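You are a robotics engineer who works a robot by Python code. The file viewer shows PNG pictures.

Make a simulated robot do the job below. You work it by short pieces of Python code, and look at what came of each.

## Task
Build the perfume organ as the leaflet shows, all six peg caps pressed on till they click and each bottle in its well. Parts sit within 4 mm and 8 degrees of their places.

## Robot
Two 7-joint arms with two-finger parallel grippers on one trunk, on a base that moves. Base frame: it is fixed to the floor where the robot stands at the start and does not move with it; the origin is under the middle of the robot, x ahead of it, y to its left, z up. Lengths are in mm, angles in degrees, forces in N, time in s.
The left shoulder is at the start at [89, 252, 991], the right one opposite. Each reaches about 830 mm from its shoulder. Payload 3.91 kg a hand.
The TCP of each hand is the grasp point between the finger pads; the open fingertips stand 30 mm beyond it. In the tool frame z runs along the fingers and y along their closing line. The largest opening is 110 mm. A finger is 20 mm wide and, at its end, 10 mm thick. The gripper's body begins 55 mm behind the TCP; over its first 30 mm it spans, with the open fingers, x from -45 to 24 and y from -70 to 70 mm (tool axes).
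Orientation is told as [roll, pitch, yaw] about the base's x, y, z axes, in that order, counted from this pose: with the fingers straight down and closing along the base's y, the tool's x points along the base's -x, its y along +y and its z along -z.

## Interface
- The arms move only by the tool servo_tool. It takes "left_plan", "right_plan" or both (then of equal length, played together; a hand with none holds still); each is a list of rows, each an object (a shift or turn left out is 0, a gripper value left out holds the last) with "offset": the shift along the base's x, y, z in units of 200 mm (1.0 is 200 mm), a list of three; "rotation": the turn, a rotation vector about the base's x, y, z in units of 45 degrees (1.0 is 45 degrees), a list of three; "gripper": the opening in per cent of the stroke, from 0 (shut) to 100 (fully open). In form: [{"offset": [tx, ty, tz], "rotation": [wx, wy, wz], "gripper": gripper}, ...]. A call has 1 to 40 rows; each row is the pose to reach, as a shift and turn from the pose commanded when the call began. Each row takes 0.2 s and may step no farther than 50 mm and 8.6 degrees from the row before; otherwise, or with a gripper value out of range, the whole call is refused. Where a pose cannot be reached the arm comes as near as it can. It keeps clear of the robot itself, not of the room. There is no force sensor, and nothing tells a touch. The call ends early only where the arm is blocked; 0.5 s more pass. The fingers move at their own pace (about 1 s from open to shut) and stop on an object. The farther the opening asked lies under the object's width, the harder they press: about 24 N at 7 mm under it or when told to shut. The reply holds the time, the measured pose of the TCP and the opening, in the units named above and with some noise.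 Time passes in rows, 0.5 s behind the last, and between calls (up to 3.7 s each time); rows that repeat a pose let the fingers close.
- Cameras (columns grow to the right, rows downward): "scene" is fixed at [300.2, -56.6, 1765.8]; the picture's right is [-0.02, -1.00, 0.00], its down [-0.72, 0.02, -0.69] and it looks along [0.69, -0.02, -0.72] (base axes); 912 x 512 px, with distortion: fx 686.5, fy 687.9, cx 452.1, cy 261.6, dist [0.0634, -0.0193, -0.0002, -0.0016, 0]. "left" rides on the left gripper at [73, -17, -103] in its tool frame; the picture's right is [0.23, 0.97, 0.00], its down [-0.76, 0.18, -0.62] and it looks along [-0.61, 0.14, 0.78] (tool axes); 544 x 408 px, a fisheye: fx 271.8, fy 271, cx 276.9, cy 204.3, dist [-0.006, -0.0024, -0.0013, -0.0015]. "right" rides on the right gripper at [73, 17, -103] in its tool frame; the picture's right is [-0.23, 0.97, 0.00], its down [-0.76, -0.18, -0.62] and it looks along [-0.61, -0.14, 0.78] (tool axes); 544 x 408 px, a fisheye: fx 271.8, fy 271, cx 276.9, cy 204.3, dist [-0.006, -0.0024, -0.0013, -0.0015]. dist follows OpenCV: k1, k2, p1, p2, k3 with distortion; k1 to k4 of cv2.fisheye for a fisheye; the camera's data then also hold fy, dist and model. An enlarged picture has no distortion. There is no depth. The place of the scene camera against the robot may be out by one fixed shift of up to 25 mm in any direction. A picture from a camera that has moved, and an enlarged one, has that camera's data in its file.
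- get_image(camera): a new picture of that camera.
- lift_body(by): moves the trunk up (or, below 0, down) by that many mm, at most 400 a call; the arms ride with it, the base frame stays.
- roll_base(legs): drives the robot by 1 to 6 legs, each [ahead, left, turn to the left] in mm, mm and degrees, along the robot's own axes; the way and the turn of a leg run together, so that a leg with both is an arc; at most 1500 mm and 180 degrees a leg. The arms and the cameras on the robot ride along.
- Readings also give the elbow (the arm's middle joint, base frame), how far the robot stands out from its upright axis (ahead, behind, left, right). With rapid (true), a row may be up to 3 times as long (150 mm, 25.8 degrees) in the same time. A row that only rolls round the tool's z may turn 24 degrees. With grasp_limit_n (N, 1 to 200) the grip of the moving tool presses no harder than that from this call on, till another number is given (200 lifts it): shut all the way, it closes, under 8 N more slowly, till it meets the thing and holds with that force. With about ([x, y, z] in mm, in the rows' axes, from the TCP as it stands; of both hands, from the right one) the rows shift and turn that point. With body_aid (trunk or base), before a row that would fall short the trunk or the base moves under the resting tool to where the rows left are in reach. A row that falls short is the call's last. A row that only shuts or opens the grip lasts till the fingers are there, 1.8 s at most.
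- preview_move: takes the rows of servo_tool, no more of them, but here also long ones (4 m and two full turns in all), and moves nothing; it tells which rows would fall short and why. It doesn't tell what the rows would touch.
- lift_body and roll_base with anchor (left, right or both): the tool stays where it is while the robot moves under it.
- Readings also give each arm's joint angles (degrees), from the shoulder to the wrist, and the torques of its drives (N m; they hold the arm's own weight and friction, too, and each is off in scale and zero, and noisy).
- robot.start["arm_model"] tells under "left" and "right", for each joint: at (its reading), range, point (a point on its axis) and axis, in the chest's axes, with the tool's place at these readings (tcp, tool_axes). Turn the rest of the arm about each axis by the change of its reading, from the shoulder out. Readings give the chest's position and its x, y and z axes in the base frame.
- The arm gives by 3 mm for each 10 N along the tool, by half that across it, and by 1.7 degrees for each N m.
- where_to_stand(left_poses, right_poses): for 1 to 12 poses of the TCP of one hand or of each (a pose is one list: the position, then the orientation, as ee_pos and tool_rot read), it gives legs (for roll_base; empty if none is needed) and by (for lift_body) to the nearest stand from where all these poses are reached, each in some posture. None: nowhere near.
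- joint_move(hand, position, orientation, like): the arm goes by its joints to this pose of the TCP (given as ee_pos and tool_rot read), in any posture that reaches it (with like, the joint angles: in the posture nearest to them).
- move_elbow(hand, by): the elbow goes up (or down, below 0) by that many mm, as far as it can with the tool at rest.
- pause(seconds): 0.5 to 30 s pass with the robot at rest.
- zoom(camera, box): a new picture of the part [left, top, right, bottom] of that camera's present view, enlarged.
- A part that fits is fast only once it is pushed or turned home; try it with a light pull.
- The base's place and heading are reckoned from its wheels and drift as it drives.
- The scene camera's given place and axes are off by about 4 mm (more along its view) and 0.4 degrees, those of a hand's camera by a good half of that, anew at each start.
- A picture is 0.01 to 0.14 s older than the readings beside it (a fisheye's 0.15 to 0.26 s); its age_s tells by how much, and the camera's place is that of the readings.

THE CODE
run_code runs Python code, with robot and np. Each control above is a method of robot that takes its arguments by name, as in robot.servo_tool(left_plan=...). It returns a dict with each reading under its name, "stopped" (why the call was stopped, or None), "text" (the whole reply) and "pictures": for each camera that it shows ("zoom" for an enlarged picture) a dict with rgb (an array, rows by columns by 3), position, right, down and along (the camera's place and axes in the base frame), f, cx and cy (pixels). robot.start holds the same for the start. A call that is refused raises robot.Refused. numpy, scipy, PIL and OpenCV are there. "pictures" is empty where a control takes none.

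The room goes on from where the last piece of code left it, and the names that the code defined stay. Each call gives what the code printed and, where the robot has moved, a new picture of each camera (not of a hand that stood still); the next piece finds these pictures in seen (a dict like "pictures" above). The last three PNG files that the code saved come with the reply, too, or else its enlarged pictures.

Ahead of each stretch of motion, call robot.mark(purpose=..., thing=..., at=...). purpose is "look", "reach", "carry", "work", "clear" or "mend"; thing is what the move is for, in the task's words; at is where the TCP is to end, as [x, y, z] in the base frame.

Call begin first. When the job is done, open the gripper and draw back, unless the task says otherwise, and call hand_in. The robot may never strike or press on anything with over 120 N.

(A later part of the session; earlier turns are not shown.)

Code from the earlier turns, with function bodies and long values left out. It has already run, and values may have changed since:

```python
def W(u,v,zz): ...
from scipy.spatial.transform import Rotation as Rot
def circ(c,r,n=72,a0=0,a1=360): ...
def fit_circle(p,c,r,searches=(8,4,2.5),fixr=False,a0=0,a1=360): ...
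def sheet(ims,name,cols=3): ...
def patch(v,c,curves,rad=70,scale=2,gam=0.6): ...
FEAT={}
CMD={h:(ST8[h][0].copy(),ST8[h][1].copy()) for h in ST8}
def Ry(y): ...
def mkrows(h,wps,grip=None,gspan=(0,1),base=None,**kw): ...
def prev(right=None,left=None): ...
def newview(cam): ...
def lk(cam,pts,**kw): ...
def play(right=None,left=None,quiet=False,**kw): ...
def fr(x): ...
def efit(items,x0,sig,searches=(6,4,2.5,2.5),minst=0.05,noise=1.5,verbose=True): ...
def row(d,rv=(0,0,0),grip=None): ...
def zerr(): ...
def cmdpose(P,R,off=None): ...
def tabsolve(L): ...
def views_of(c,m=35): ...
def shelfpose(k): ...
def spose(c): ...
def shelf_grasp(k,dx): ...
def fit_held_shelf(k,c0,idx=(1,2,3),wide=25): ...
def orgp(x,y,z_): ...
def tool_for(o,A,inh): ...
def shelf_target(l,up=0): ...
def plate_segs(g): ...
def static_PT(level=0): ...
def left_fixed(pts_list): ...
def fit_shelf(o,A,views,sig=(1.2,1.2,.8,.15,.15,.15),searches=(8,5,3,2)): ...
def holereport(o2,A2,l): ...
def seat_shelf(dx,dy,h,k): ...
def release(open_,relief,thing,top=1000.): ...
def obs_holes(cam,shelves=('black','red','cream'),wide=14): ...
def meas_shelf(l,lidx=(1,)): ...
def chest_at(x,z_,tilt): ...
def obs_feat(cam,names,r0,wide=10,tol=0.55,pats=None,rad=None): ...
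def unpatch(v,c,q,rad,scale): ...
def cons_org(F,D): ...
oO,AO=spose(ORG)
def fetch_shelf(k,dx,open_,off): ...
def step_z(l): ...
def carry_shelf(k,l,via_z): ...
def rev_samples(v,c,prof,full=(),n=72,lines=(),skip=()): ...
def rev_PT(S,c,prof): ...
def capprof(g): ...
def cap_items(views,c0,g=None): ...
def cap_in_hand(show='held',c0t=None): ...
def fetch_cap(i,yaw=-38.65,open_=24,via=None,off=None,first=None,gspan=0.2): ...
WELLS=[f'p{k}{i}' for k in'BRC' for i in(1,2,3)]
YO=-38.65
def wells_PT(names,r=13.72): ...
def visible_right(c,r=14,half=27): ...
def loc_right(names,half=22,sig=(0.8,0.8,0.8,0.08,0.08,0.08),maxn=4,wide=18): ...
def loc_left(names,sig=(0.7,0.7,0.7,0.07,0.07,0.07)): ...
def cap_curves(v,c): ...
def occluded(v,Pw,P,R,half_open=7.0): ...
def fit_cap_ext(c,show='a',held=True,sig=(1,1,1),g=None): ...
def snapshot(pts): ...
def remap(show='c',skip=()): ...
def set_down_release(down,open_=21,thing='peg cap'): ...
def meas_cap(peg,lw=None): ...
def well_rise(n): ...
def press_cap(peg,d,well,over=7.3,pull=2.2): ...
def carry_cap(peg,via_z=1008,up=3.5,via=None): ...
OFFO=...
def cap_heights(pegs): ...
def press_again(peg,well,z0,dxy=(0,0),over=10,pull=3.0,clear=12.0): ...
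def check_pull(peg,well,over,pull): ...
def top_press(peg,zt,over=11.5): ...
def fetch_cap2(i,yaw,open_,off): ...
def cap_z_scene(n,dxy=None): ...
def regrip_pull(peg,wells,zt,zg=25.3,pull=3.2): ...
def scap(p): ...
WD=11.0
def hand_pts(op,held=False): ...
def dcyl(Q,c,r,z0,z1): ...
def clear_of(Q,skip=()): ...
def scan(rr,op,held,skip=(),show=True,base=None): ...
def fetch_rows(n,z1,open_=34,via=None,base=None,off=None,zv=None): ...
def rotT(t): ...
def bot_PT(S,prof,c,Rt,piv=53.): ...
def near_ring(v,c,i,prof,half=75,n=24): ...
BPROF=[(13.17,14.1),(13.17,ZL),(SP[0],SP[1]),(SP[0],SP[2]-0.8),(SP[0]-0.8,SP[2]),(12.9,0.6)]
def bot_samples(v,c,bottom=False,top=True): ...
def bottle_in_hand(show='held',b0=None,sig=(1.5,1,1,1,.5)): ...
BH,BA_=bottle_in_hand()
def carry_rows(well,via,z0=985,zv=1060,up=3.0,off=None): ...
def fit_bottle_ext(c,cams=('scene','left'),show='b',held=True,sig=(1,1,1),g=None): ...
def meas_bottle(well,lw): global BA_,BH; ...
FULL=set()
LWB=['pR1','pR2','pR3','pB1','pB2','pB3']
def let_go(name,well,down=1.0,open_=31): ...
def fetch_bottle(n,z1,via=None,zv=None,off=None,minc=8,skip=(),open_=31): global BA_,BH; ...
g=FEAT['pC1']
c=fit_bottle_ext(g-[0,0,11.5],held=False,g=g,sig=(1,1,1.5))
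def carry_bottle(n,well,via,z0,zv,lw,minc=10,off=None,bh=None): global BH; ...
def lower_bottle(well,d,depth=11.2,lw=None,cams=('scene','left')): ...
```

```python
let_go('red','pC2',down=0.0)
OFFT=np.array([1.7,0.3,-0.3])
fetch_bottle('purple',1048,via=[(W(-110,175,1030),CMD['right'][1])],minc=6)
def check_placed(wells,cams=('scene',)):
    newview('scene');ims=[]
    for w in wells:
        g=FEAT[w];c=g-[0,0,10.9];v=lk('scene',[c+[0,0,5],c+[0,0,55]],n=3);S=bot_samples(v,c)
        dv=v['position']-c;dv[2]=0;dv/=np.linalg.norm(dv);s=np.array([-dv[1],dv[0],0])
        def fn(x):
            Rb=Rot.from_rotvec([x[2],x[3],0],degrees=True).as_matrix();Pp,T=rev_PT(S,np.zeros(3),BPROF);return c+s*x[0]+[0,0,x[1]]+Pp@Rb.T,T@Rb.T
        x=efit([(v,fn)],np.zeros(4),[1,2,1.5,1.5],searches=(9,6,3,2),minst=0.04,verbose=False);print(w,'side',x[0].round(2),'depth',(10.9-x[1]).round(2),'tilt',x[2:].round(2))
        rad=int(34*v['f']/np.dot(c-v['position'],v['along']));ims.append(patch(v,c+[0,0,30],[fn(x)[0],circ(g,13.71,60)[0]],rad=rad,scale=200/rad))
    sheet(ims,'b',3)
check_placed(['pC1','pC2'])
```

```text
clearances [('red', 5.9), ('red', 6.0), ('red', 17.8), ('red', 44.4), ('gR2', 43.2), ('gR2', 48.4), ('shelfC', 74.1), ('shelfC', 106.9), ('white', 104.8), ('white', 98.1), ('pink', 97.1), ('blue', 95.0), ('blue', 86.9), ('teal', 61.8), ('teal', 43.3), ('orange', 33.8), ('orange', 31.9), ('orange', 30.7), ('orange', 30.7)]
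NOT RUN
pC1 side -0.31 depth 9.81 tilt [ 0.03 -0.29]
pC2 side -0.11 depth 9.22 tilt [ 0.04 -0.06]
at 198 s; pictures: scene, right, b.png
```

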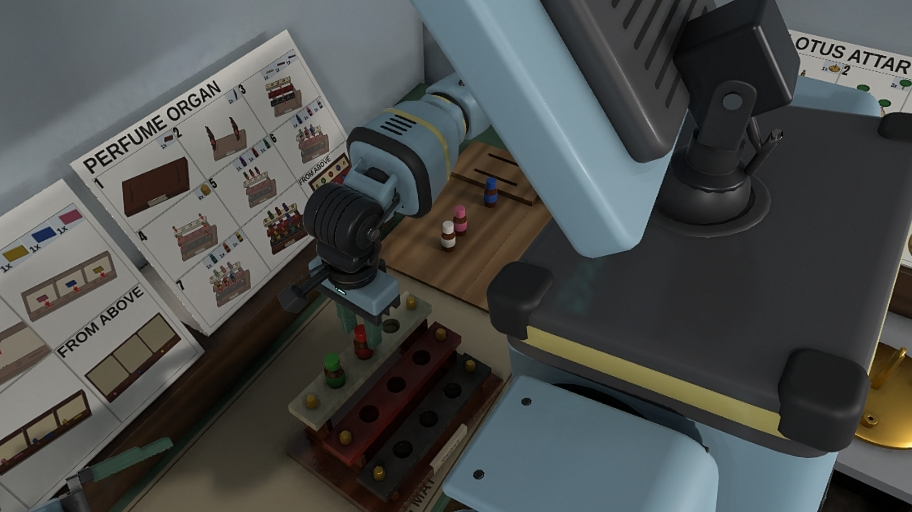

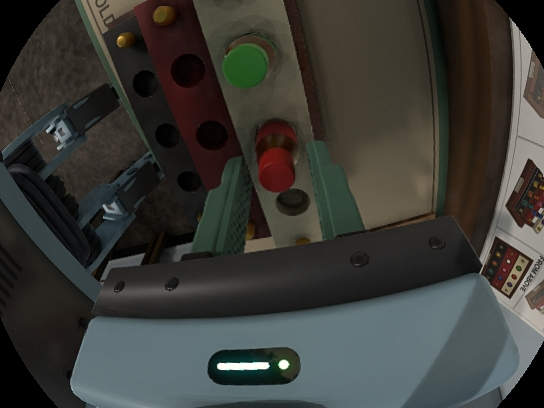

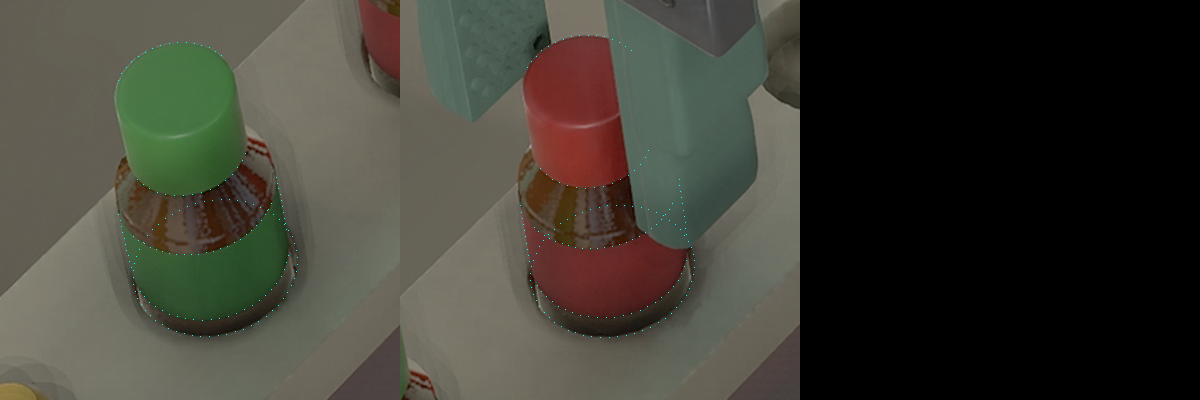

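```python
fetch_bottle('purple',1048,via=[(W(-110,175,1030),CMD['right'][1])],minc=4.5)
for w in FULL: pass
def remap_free():
    newview('scene');rep={}
    for n in WELLS:
        if n in FULL: continue
        c=FEAT[n].copy();v=lk('scene',[c],n=2);res=fit_circle(v,c,13.7,searches=(8,4,2.5))
        if res and abs(res[1]-13.71)<0.15 and res[2]<0.09: FEAT[n]=res[0];rep[n]=(AO@(res[0]-c))[:2].round(1).tolist()
        else: rep[n]='?'
    print('moved',rep)
remap_free();check_placed(['pC1','pC2'])
```

```text
clearances [('red', 5.9), ('red', 6.0), ('red', 17.8), ('red', 44.4), ('gR2', 43.2), ('gR2', 48.4), ('shelfC', 74.1), ('shelfC', 106.9), ('white', 104.8), ('white', 98.1), ('pink', 97.1), ('blue', 95.0), ('blue', 86.9), ('teal', 61.8), ('teal', 43.3), ('orange', 33.8), ('orange', 31.9), ('orange', 30.7), ('orange', 30.7)]
every row is in reach
right t 202.8 n 19 pos [1330.1 -288.9  901.2] rpy [0.2, -0.2, -38.7] err [ 2.53  0.04 -1.82] [-0.07 -0.23  0.05] open 18.2 q [87.4, 83.6, -104.5, 101.4, -97.5, 64.0, -66.9] chest [705.2, -277.2, 1254.3]
r68 cam-TCP [1329.79 -286.81  901.49] [  0.21  -0.16 -38.65] minus CMD [ 2.22  2.13 -1.53] [-0.04 -0.21  0.1 ] minus reading [-0.31  2.09  0.29]
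efit [-0.41  0.01 -1.3   0.25  1.04] +- [0.17 0.09 0.3  0.16 0.14] n [84] med px 0.29
bottle bottom in tool [-0.19 -1.65 75.19] axis in tool [-0.    0.02 -1.  ] axis in room [0.01 0.01 1.  ] bottom [1329.24 -288.13  826.3 ]
moved {'pB1': [-0.0, -0.0], 'pB2': [-0.0, 0.0], 'pB3': [0.0, 0.1], 'pR1': [-0.0, 0.1], 'pR2': [-0.0, 0.0], 'pR3': [-0.0, -0.0], 'pC3': [-0.0, 0.7]}
pC1 side -0.35 depth 9.79 tilt [ 0.11 -0.3 ]
pC2 side -0.15 depth 9.18 tilt [ 0.02 -0.1 ]
at 203 s; pictures: scene, right, held.png, b.png
```

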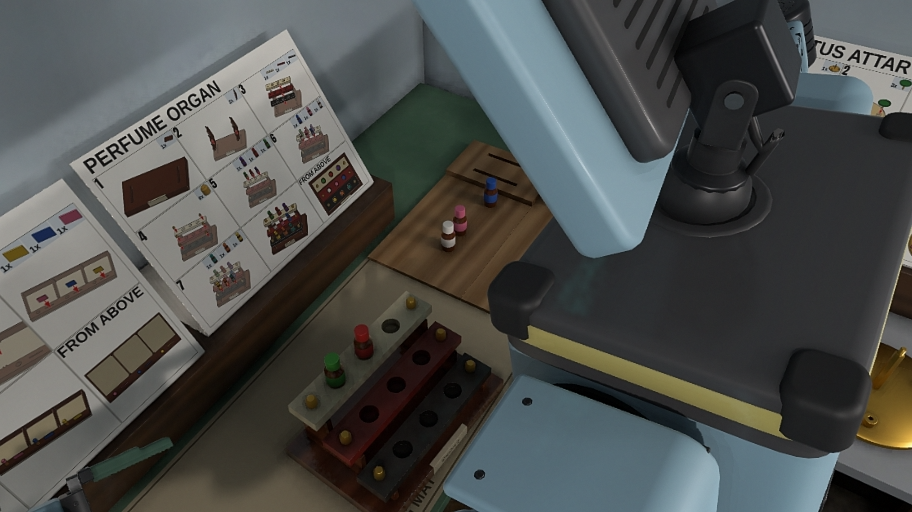

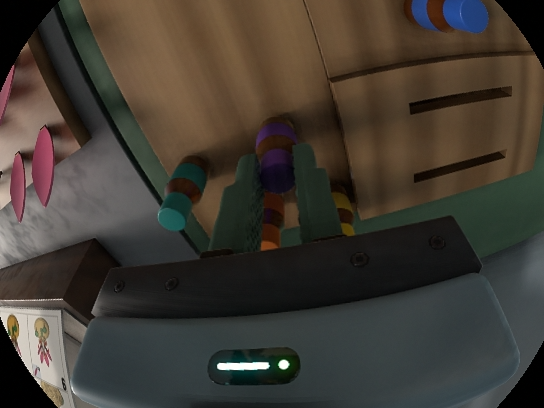

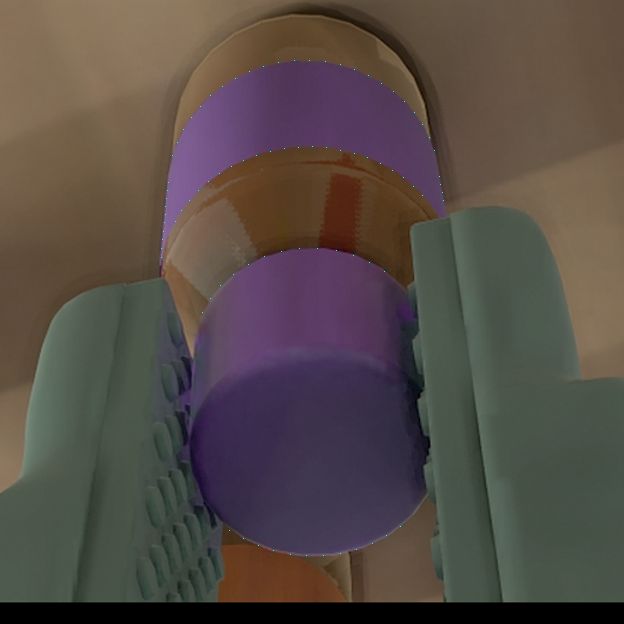

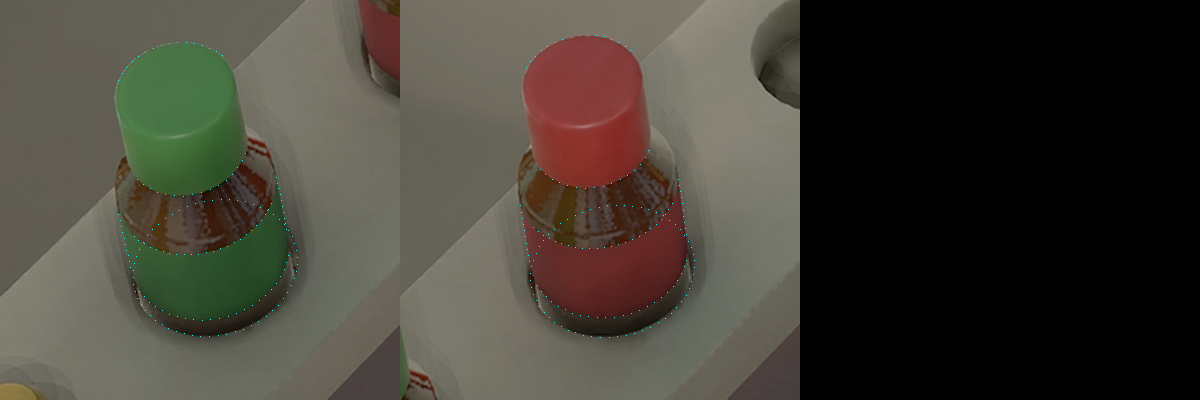

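```python
FEAT['pC2']=FEAT['pC2']+AO[1]*0.6;FEAT['pC1']=FEAT['pC1']+AO[1]*0.45
OFFB=OFFO+AO.T@np.array([0.1,0.45,0.5])
def carry_rows(well,via,z0=985,zv=1060,up=3.0,off=None):
    a=Ry(YO)@BA_;RT=Rot.from_rotvec(np.cross(a,[0,0,1.])).as_matrix()@Ry(YO)
    T=FEAT[well]+[0,0,up]-RT@BH;Tc,Rc=cmdpose(T,RT,off=OFFB if off is None else off);P0,R0_=CMD['right']
    wp=[([P0[0],P0[1],z0],R0_)]+[(p,Rc) for p in via]+[([Tc[0],Tc[1],zv],Rc),(Tc+[0,0,1.0],Rc)]
    rr=mkrows('right',wp,blend=[25]+[50]*len(via)+[18,18],acc=14,vend=8)
    rr.append(dict(rr[-1],offset=[rr[-1]['offset'][0],rr[-1]['offset'][1],rr[-1]['offset'][2]-1.0/200]))
    return rr,T
d,d2=carry_bottle('purple','pC3',[W(-100,185,1060)],995,1058,LWB,bh=BH+[0,0,0.3])
```

```text
clearances [('orange', 31.1), ('orange', 31.1), ('orange', 31.1), ('orange', 44.5), ('teal', 78.1), ('blue', 94.8), ('pink', 99.3), ('white', 96.8), ('white', 96.1), ('white', 105.3), ('gR2', 98.0), ('gR2', 55.6), ('gR2', 20.6), ('gR2', 17.8), ('gR2', 17.6), ('gR2', 22.8), ('gR2', 27.1), ('gR2', 27.2), ('gR2', 27.2)]
every row is in reach
right t 206.9 n 19 pos [ 943.9   27.7 1024. ] rpy [1.0, -0.2, -38.8] err [ 1.51 -0.25 -0.91] [-0.1   0.11 -0.05] open 18.1 q [101.2, 17.2, -97.4, 105.9, -91.9, 83.1, 2.3] chest [704.4, -277.2, 1253.0]
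r69 cam-TCP [ 944.32   29.53 1024.45] [  0.97  -0.05 -38.7 ] minus CMD [ 1.93  1.58 -0.47] [-0.03  0.25  0.05] minus reading [0.42 1.83 0.45]
efit [-0.45  0.89  0.38  0.27  1.  ] +- [0.17 0.08 0.28 0.17 0.14] n [81] med px 0.24
bottle bottom in tool [-0.38 -1.68 75.86] axis in tool [-0.    0.02 -1.  ] axis in room [ 0. -0.  1.] bottom [944.41  28.93 948.57]
wells used ['pR3', 'pR2', 'pB3', 'pB2']
efit [-0.09  0.67 -1.04 -0.05  0.02  0.08 -0.27] +- [0.26 0.24 0.33 0.06 0.06 0.05 0.03] n [46, 46, 40, 38] med px 0.5
true-CMD [1.96 0.93 0.54] RIGHT: bottom minus well (organ axes) [ 0.31 -0.71  3.17] tilt [ 1.01 -0.03]
efit [0.97 0.2  0.22 0.04 0.   0.07] +- [0.37 0.36 0.42 0.04 0.05 0.04] n [287] med px 0.2
efit [-0.79  0.49  0.55] +- [0.14 0.08 0.13] n [59, 61] med px 0.24
EXT: [-0.6  -0.82  3.72]
at 207 s; pictures: scene, right, b.png, a.png
```

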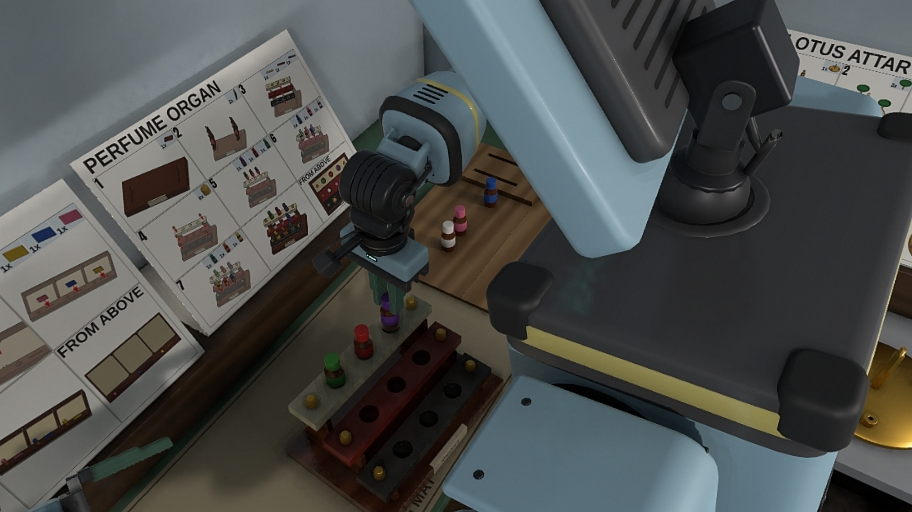

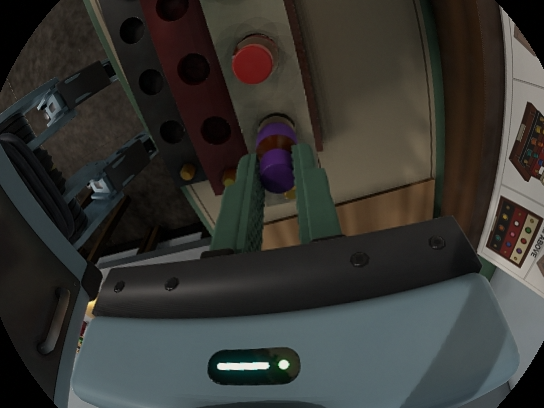

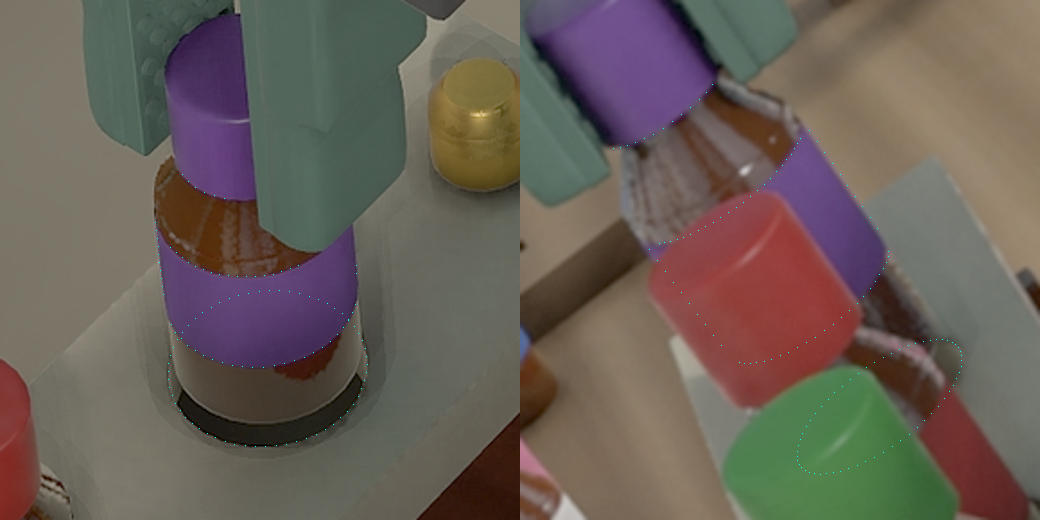

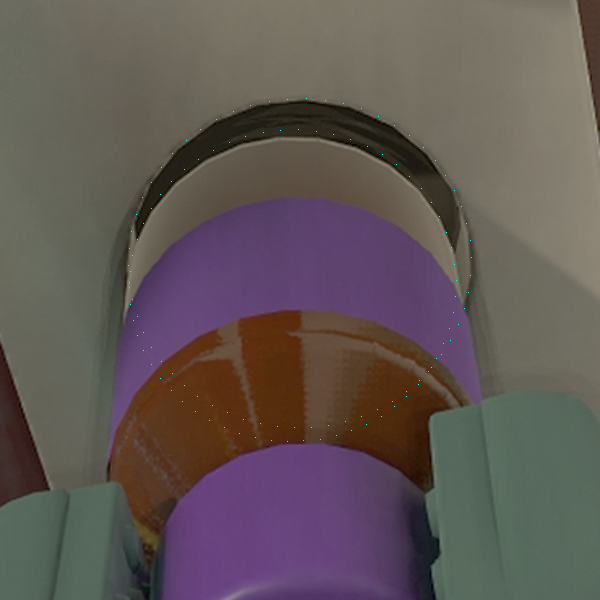

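```python
e,lag=lower_bottle('pC3',AO.T@np.array([-0.2,-0.45,3.6]),depth=11.0,lw=LWB)
```

```text
efit [ 1.1   0.09  0.27  0.04 -0.01  0.06] +- [0.37 0.36 0.42 0.04 0.05 0.04] n [288] med px 0.21
efit [ 0.33 -0.53 -0.09] +- [0.15 0.08 0.16] n [58, 54] med px 0.22
lag 0.5549520156624794 bottom minus well [  0.59  -0.21 -10.99]
at 208 s; pictures: scene, right, b.png
```

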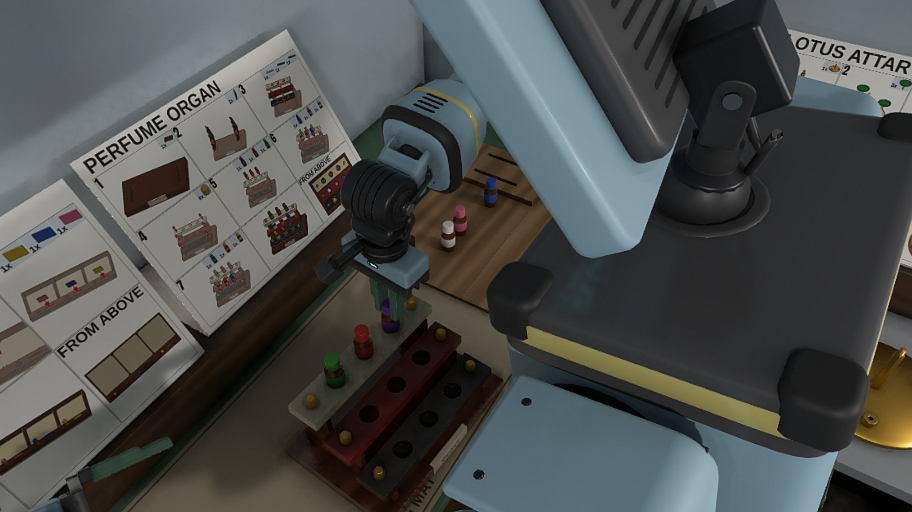

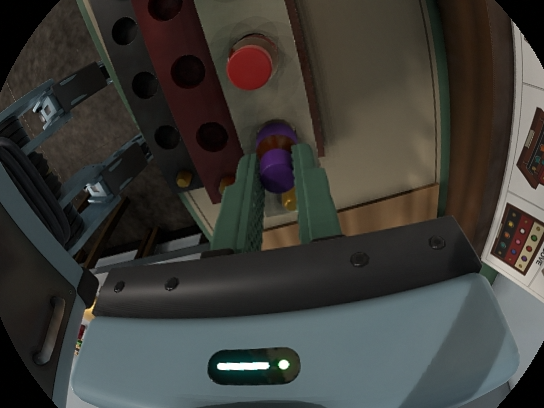

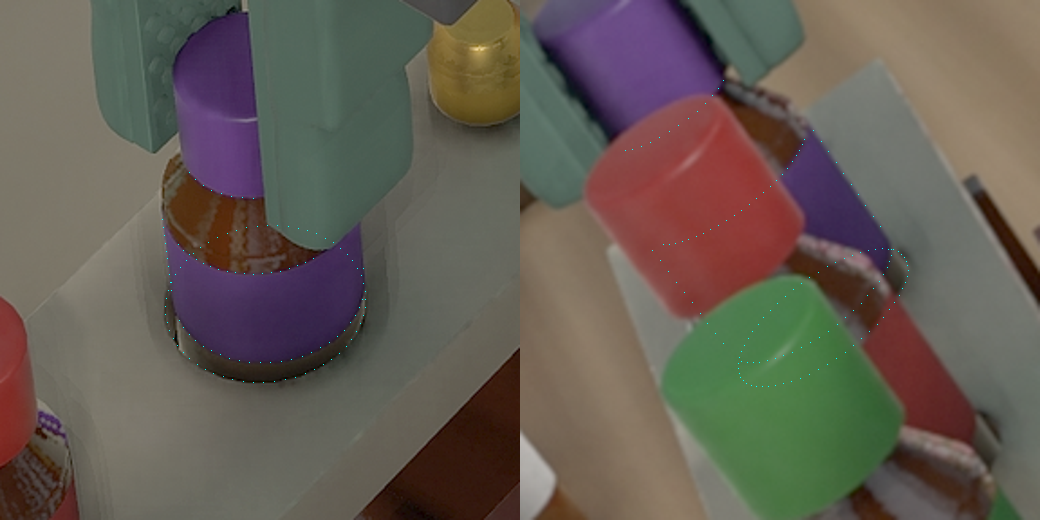

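```python
let_go('purple','pC3',down=0.0)
fetch_bottle('white',1046,via=[(W(-100,212,1022),cmdpose([0,0,0],Ry(YO))[1])],minc=4.5,off=np.array([2.1,0.9,0.1]))
remap_free();check_placed(['pC1','pC2','pC3'])
```

```text
clearances [('purple', 6.7), ('purple', 6.6), ('purple', 12.1), ('purple', 31.6), ('gR2', 44.2), ('shelfC', 64.6), ('shelfC', 90.3), ('pink', 96.5), ('pink', 63.2), ('pink', 37.9), ('pink', 29.4), ('pink', 27.6), ('pink', 26.4), ('pink', 26.4)]
every row is in reach
right t 212.4 n 14 pos [1221.5  -66.4  901.6] rpy [0.1, -0.1, -38.8] err [ 1.02 -0.37 -1.02] [-0.08 -0.09 -0.05] open 18.2 q [90.0, 49.9, -103.4, 94.2, -98.5, 69.7, -39.9] chest [704.3, -277.4, 1253.3]
r71 cam-TCP [1221.98  -65.15  901.72] [  0.21  -0.02 -38.76] minus CMD [ 1.5   0.88 -0.9 ] [ 0.05 -0.1  -0.01] minus reading [0.48 1.25 0.12]
efit [ 0.12 -0.03 -1.22  0.05 -0.37] +- [0.17 0.08 0.29 0.16 0.13] n [86] med px 0.2
bottle bottom in tool [ 0.17 -0.39 75.28] axis in tool [-0.   -0.01 -1.  ] axis in room [-0.01 -0.01  1.  ] bottom [1221.8   -65.16  826.44]
moved {'pB1': [-0.0, -0.0], 'pB2': [-0.0, -0.0], 'pB3': [-0.0, -0.0], 'pR1': [-0.0, 0.0], 'pR2': [-0.0, 0.0], 'pR3': [-0.0, -0.0]}
pC1 side -0.09 depth 10.34 tilt [ 0.07 -0.27]
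pC2 side 0.23 depth 9.88 tilt [ 0.04 -0.05]
pC3 side 0.61 depth 10.6 tilt [ 0.04 -0.11]
at 212 s; pictures: scene, right, held.png, b.png
```

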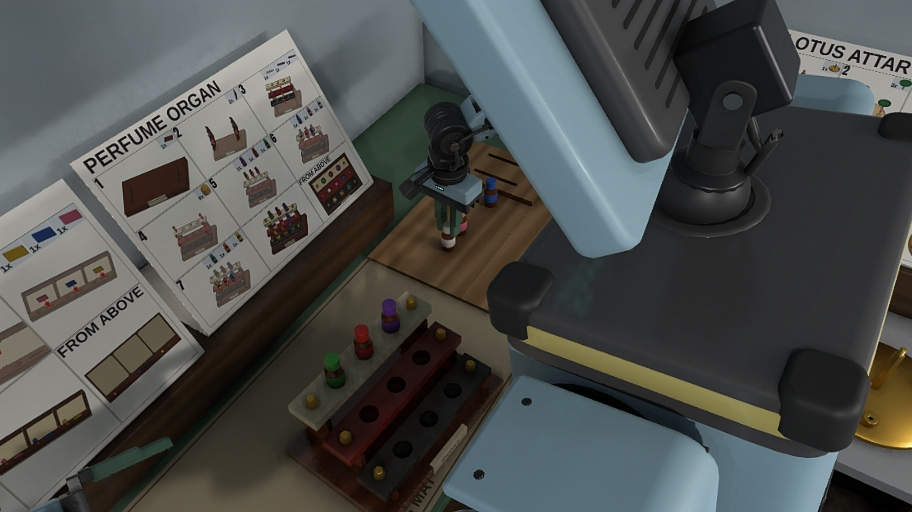

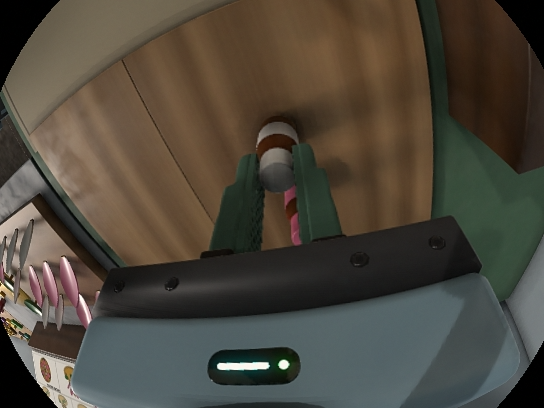

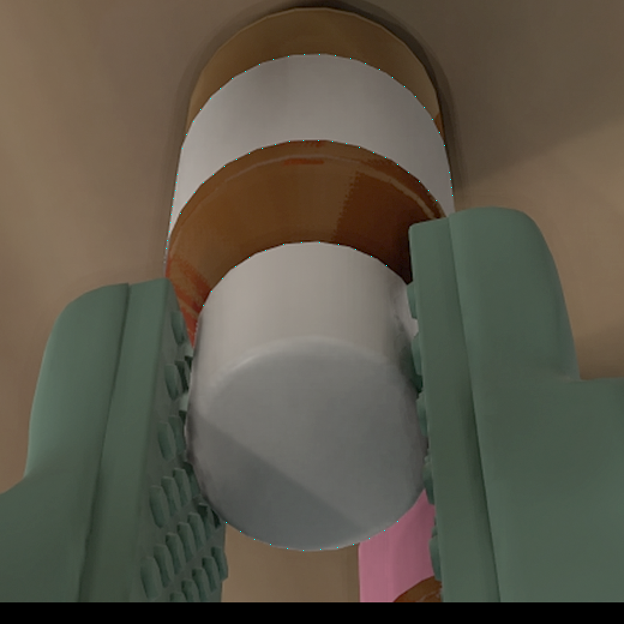

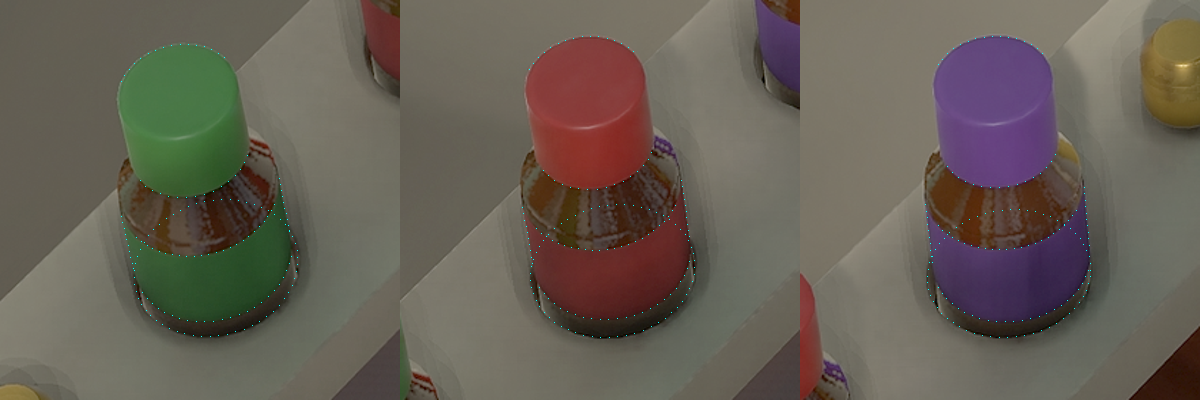

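```python
def orgz(x,y,z): p=orgp(x,y,0);return np.array([p[0],p[1],z],float)
LWB2=['pB1','pB2','pB3','pR3']
d,d2=carry_bottle('white','pR1',[orgz(160,-6,1030)],980,1020,LWB2,bh=BH+[-0.15,0,0.55],minc=14)
```

```text
clearances [('pink', 22.5), ('pink', 22.5), ('pink', 22.7), ('pink', 36.3), ('pink', 72.6), ('shelfC', 103.1), ('shelfC', 71.6), ('shelfC', 40.6), ('shelfC', 18.4), ('shelfC', 16.6), ('shelfC', 17.0), ('shelfC', 15.9), ('shelfC', 15.1), ('shelfC', 14.5), ('shelfC', 14.2), ('shelfC', 14.1), ('shelfC', 14.1), ('shelfC', 14.1)]
every row is in reach
right t 216.3 n 18 pos [821.6  58.6 988.7] rpy [-0.3, -0.2, -38.8] err [ 2.26  1.19 -1.42] [-0.14 -0.11 -0.05] open 18.2 q [95.5, -2.7, -97.9, 93.9, -94.7, 82.8, 10.6] chest [704.3, -277.3, 1253.2]
r72 cam-TCP [821.53  58.23 988.57] [ -0.19  -0.05 -38.81] minus CMD [ 2.18  0.83 -1.55] [ 0.04 -0.06 -0.06] minus reading [-0.07 -0.37 -0.13]
efit [ 0.26 -0.33 -0.74 -0.01 -0.31] +- [0.16 0.08 0.28 0.16 0.14] n [81] med px 0.19
bottle bottom in tool [ 0.27 -0.43 75.09] axis in tool [ 0.   -0.01 -1.  ] axis in room [-0. -0.  1.] bottom [820.94  57.84 913.48]
wells used ['pB1']
efit [ 0.8  -0.12 -0.07 -0.   -0.02  0.01 -0.04] +- [0.32 0.42 0.68 0.07 0.07 0.08 0.06] n [42] med px 0.43
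true-CMD [ 1.33  0.94 -1.5 ] RIGHT: bottom minus well (organ axes) [-0.39 -0.86  2.24] tilt [-0.2  -0.03]
efit [ 0.86  0.37  0.13  0.03 -0.02  0.06] +- [0.43 0.46 0.52 0.06 0.05 0.05] n [159] med px 0.27
efit [-0.13  0.66  1.66] +- [0.08 0.06 0.09] n [55, 79] med px 0.14
EXT: [-0.9  -0.43  3.89]
at 216 s; pictures: scene, right, b.png, a.png
```

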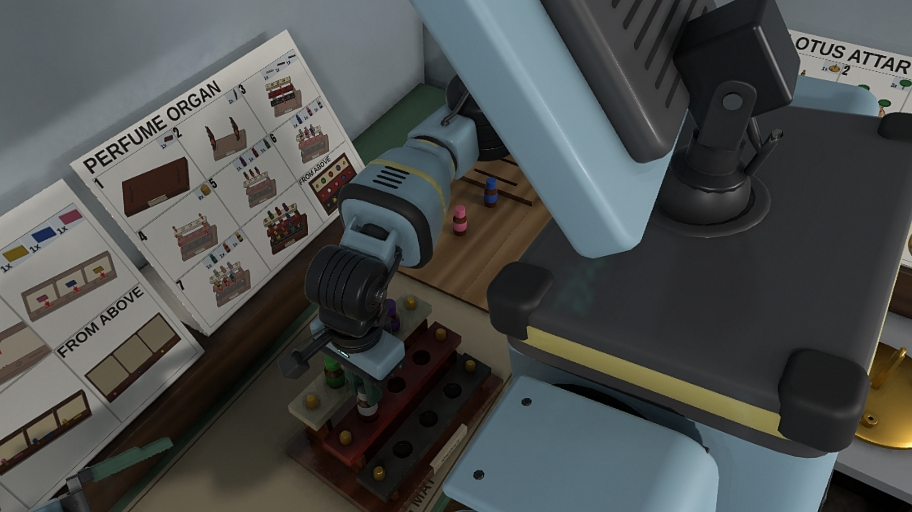

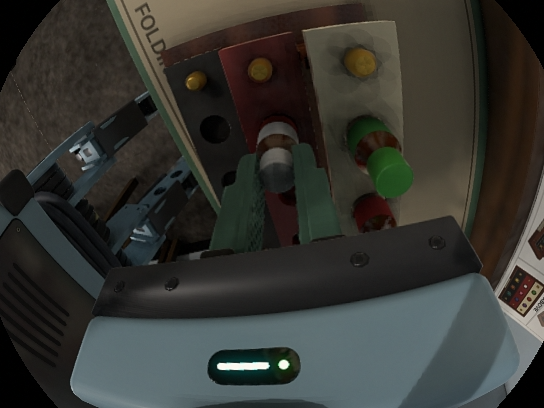

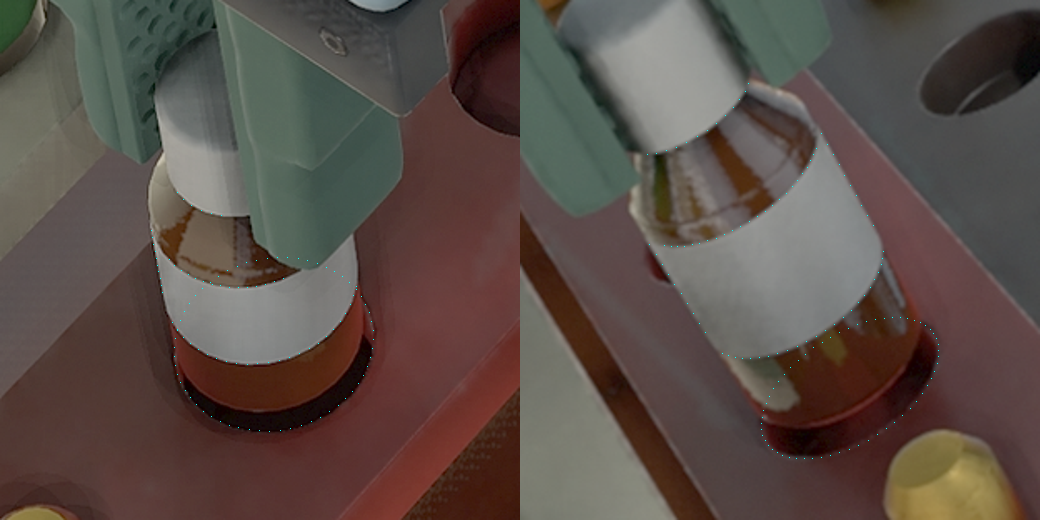

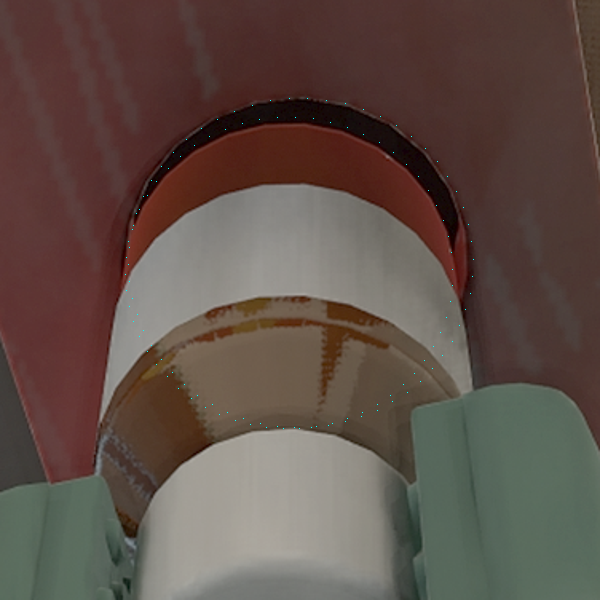

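```python
e,lag=lower_bottle('pR1',AO.T@np.array([-0.55,-0.4,3.7]),depth=11.0,lw=LWB2)
```

```text
efit [ 0.97  0.28  0.1   0.01 -0.01  0.06] +- [0.41 0.45 0.52 0.05 0.05 0.05] n [174] med px 0.25
efit [-0.02 -0.24  0.93] +- [0.1  0.08 0.1 ] n [55, 81] med px 0.41
lag 0.492312213003288 bottom minus well [ 0.13 -0.2  -9.97]
at 218 s; pictures: scene, right, b.png
```

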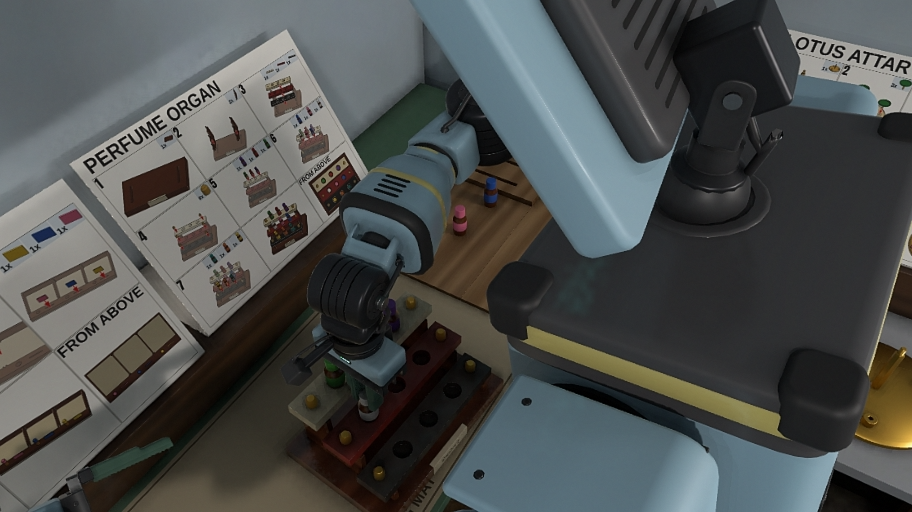

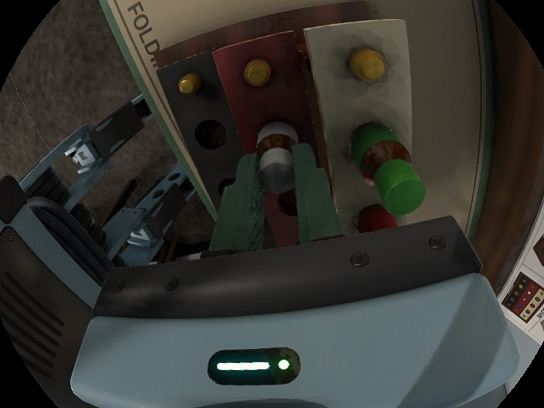

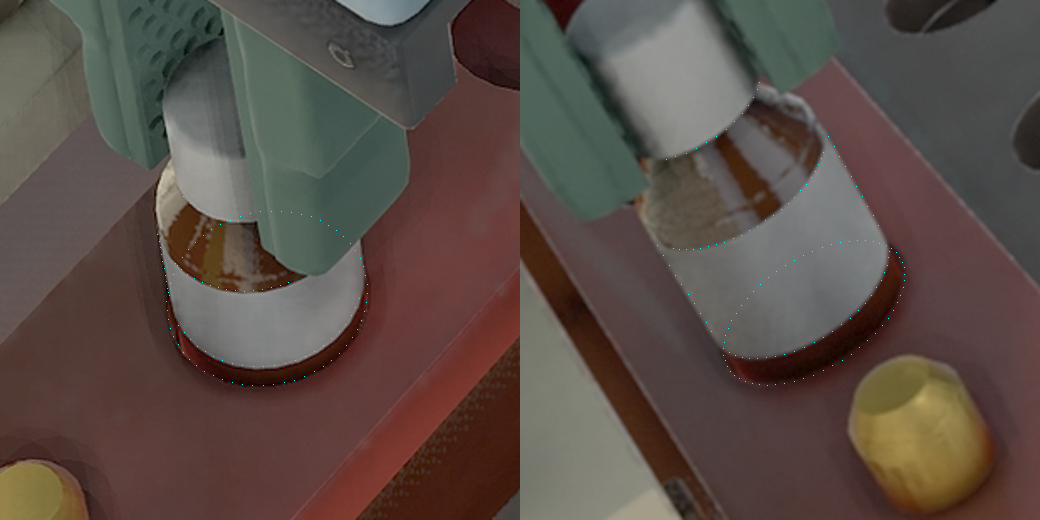

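```python
let_go('white','pR1',down=0.4,open_=29)
RC=cmdpose([0,0,0],Ry(YO))[1]
fetch_bottle('pink',1046,via=[(orgz(130,25,1040),RC)],minc=4.5,off=np.array([1.7,0.8,-0.7]),open_=29)
remap_free();check_placed(['pR1'])
```

```text
clearances [('shelfC', 1.5), ('white', 6.1), ('green', 18.4), ('red', 20.6), ('purple', 17.1), ('purple', 14.7), ('purple', 26.5), ('gR2', 43.4), ('shelfC', 61.2), ('shelfC', 85.8), ('shelfC', 119.0), ('shelfC', 140.2), ('blue', 116.5), ('blue', 91.2), ('blue', 83.2), ('blue', 80.4), ('blue', 79.9), ('blue', 79.9)]
NOT RUN
moved {'pB1': [0.0, -0.0], 'pB2': [0.0, -0.0], 'pB3': [0.0, -0.0], 'pR2': [-0.0, 0.0], 'pR3': [-0.0, -0.0]}
pR1 side 0.27 depth 10.8 tilt [0.05 0.2 ]
at 218 s; pictures: scene, right, b.png
```

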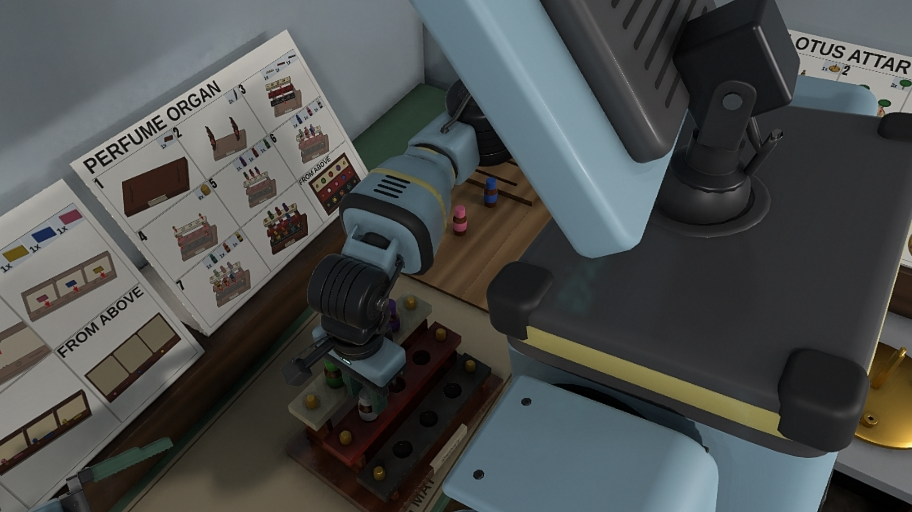

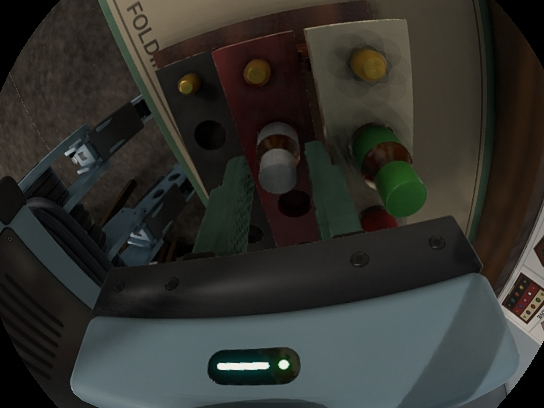

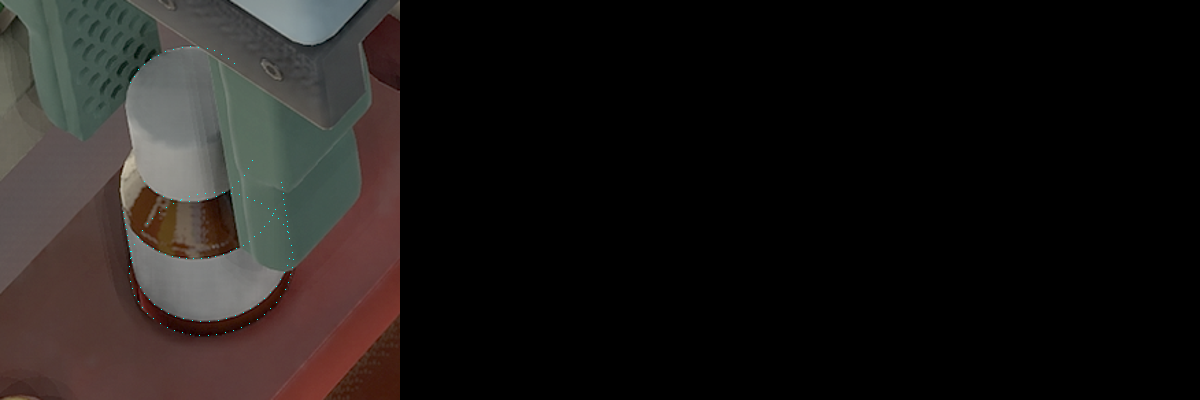

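```python
fetch_bottle('pink',1046,via=[(orgz(130,25,1040),RC)],minc=4.5,off=np.array([1.7,0.8,-0.7]),open_=29,skip=('C',))
remap_free();check_placed(['pR1','pC1'])
```

```text
clearances [('white', 6.1), ('white', 6.1), ('green', 18.4), ('red', 20.6), ('purple', 17.1), ('purple', 14.7), ('purple', 26.5), ('gR2', 43.4), ('gR2', 67.3), ('gR2', 98.5), ('gR2', 129.0), ('gR2', 143.3), ('blue', 116.5), ('blue', 91.2), ('blue', 83.2), ('blue', 80.4), ('blue', 79.9), ('blue', 79.9)]
every row is in reach
right t 222.6 n 18 pos [1264.3  -89.4  901.1] rpy [0.1, -0.2, -38.8] err [ 1.81  0.22 -2.32] [-0.15 -0.17 -0.05] open 18.2 q [89.2, 54.0, -101.9, 91.0, -97.5, 69.7, -47.5] chest [704.3, -277.3, 1253.2]
r74 cam-TCP [1264.42  -89.09  903.23] [  0.05  -0.23 -38.73] minus CMD [ 1.93  0.53 -0.19] [-0.21 -0.16  0.02] minus reading [0.12 0.31 2.13]
efit [ 0.28 -0.05  0.05  0.28  0.41] +- [0.17 0.08 0.29 0.16 0.14] n [83] med px 0.28
bottle bottom in tool [ 0.55 -1.13 76.55] axis in tool [-0.    0.01 -1.  ] axis in room [0. 0. 1.] bottom [1263.57  -89.78  826.68]
moved {'pB1': [-0.0, 0.0], 'pB2': [-0.0, 0.0], 'pB3': [-0.0, 0.0], 'pR2': [0.0, -0.0], 'pR3': [0.0, 0.0]}
pR1 side 0.32 depth 10.78 tilt [-0.01  0.15]
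pC1 side -0.06 depth 10.35 tilt [ 0.03 -0.27]
at 223 s; pictures: scene, right, held.png, b.png
```

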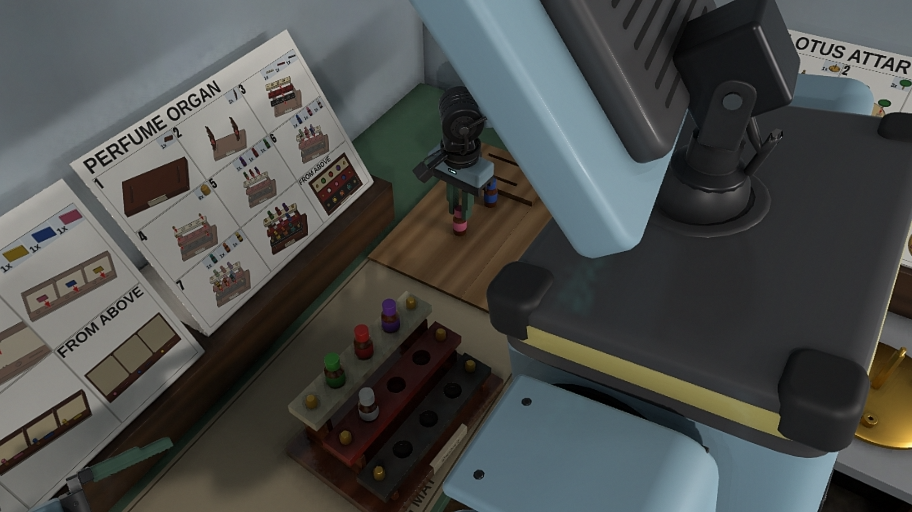

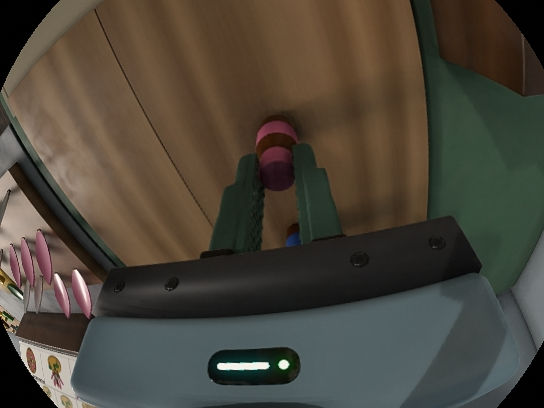

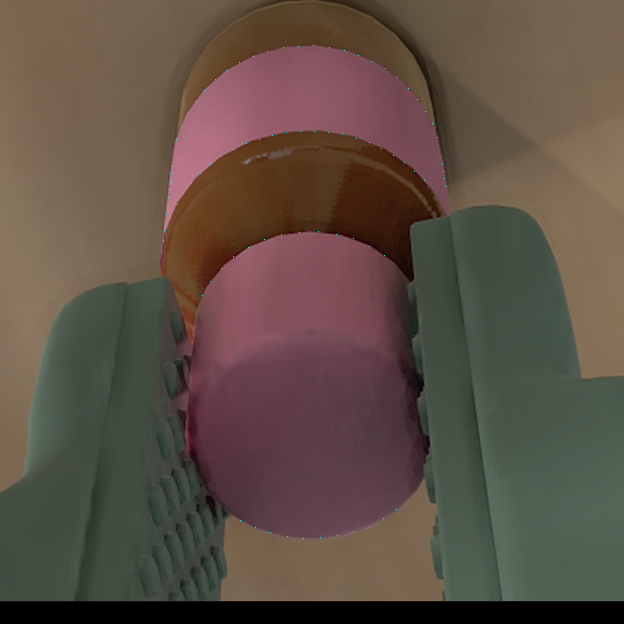

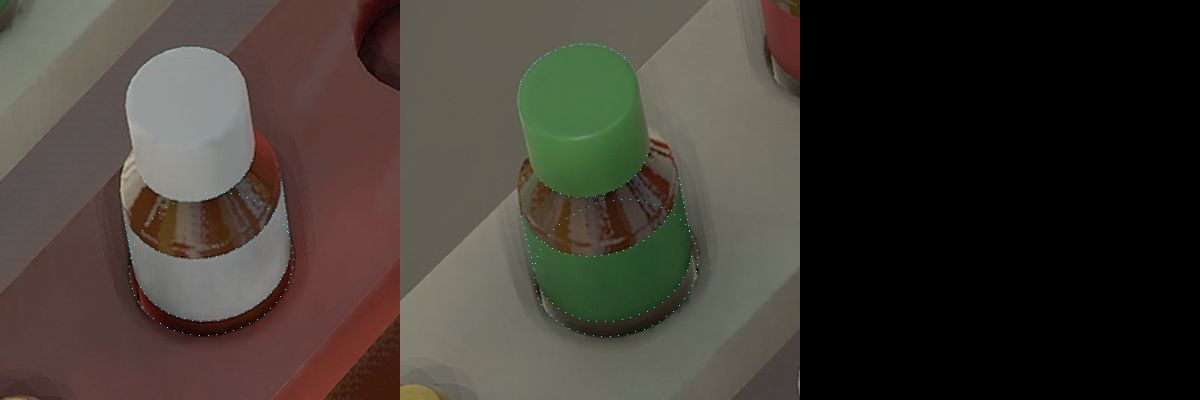

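```python
OFFB=OFFO+AO.T@np.array([-0.2,0.05,0.8])
d,d2=carry_bottle('pink','pR2',[orgz(160,-6,1030)],965,1022,LWB2,bh=BH+[-0.05,0,0.2],minc=13)
```

```text
clearances [('blue', 75.7), ('blue', 75.7), ('blue', 78.2), ('blue', 97.6), ('blue', 136.9), ('shelfC', 127.2), ('shelfC', 92.5), ('shelfC', 57.8), ('shelfC', 26.4), ('shelfC', 15.1), ('shelfC', 15.7), ('shelfC', 14.4), ('shelfC', 13.5), ('shelfC', 13.0), ('shelfC', 13.0), ('shelfC', 13.0), ('shelfC', 13.0)]
every row is in reach
right t 226.2 n 17 pos [867.   20.9 989.6] rpy [0.4, -0.4, -38.8] err [ 1.83 -0.06 -1.13] [-0.18 -0.03 -0.05] open 18.2 q [95.8, 7.0, -97.9, 105.2, -96.5, 83.5, 12.3] chest [704.4, -277.0, 1252.9]
r75 cam-TCP [867.39  22.77 990.11] [  0.27  -0.34 -38.76] minus CMD [ 2.21  1.81 -0.62] [-0.25  0.09 -0.01] minus reading [0.39 1.87 0.51]
efit [ 0.07  0.48 -0.76  0.22  0.4 ] +- [0.16 0.08 0.28 0.16 0.13] n [85] med px 0.24
bottle bottom in tool [ 0.77 -1.03 75.99] axis in tool [-0.    0.01 -1.  ] axis in room [-0.  0.  1.] bottom [866.72  22.45 914.11]
wells used ['pB2', 'pB1']
efit [ 0.36  0.1  -0.36  0.02  0.01  0.06  0.02] +- [0.31 0.31 0.39 0.07 0.07 0.06 0.04] n [40, 44] med px 0.4
true-CMD [ 1.82  1.62 -0.23] RIGHT: bottom minus well (organ axes) [-0.02  0.08  3.23] tilt [ 0.26 -0.37]
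efit [ 0.76  0.45  0.08  0.02 -0.01  0.06] +- [0.42 0.46 0.52 0.06 0.05 0.05] n [164] med px 0.28
efit [-0.84 -0.04  0.66] +- [0.11 0.07 0.12] n [58, 61] med px 0.31
EXT: [-0.65 -0.47  3.89]
at 226 s; pictures: scene, right, b.png, a.png
```

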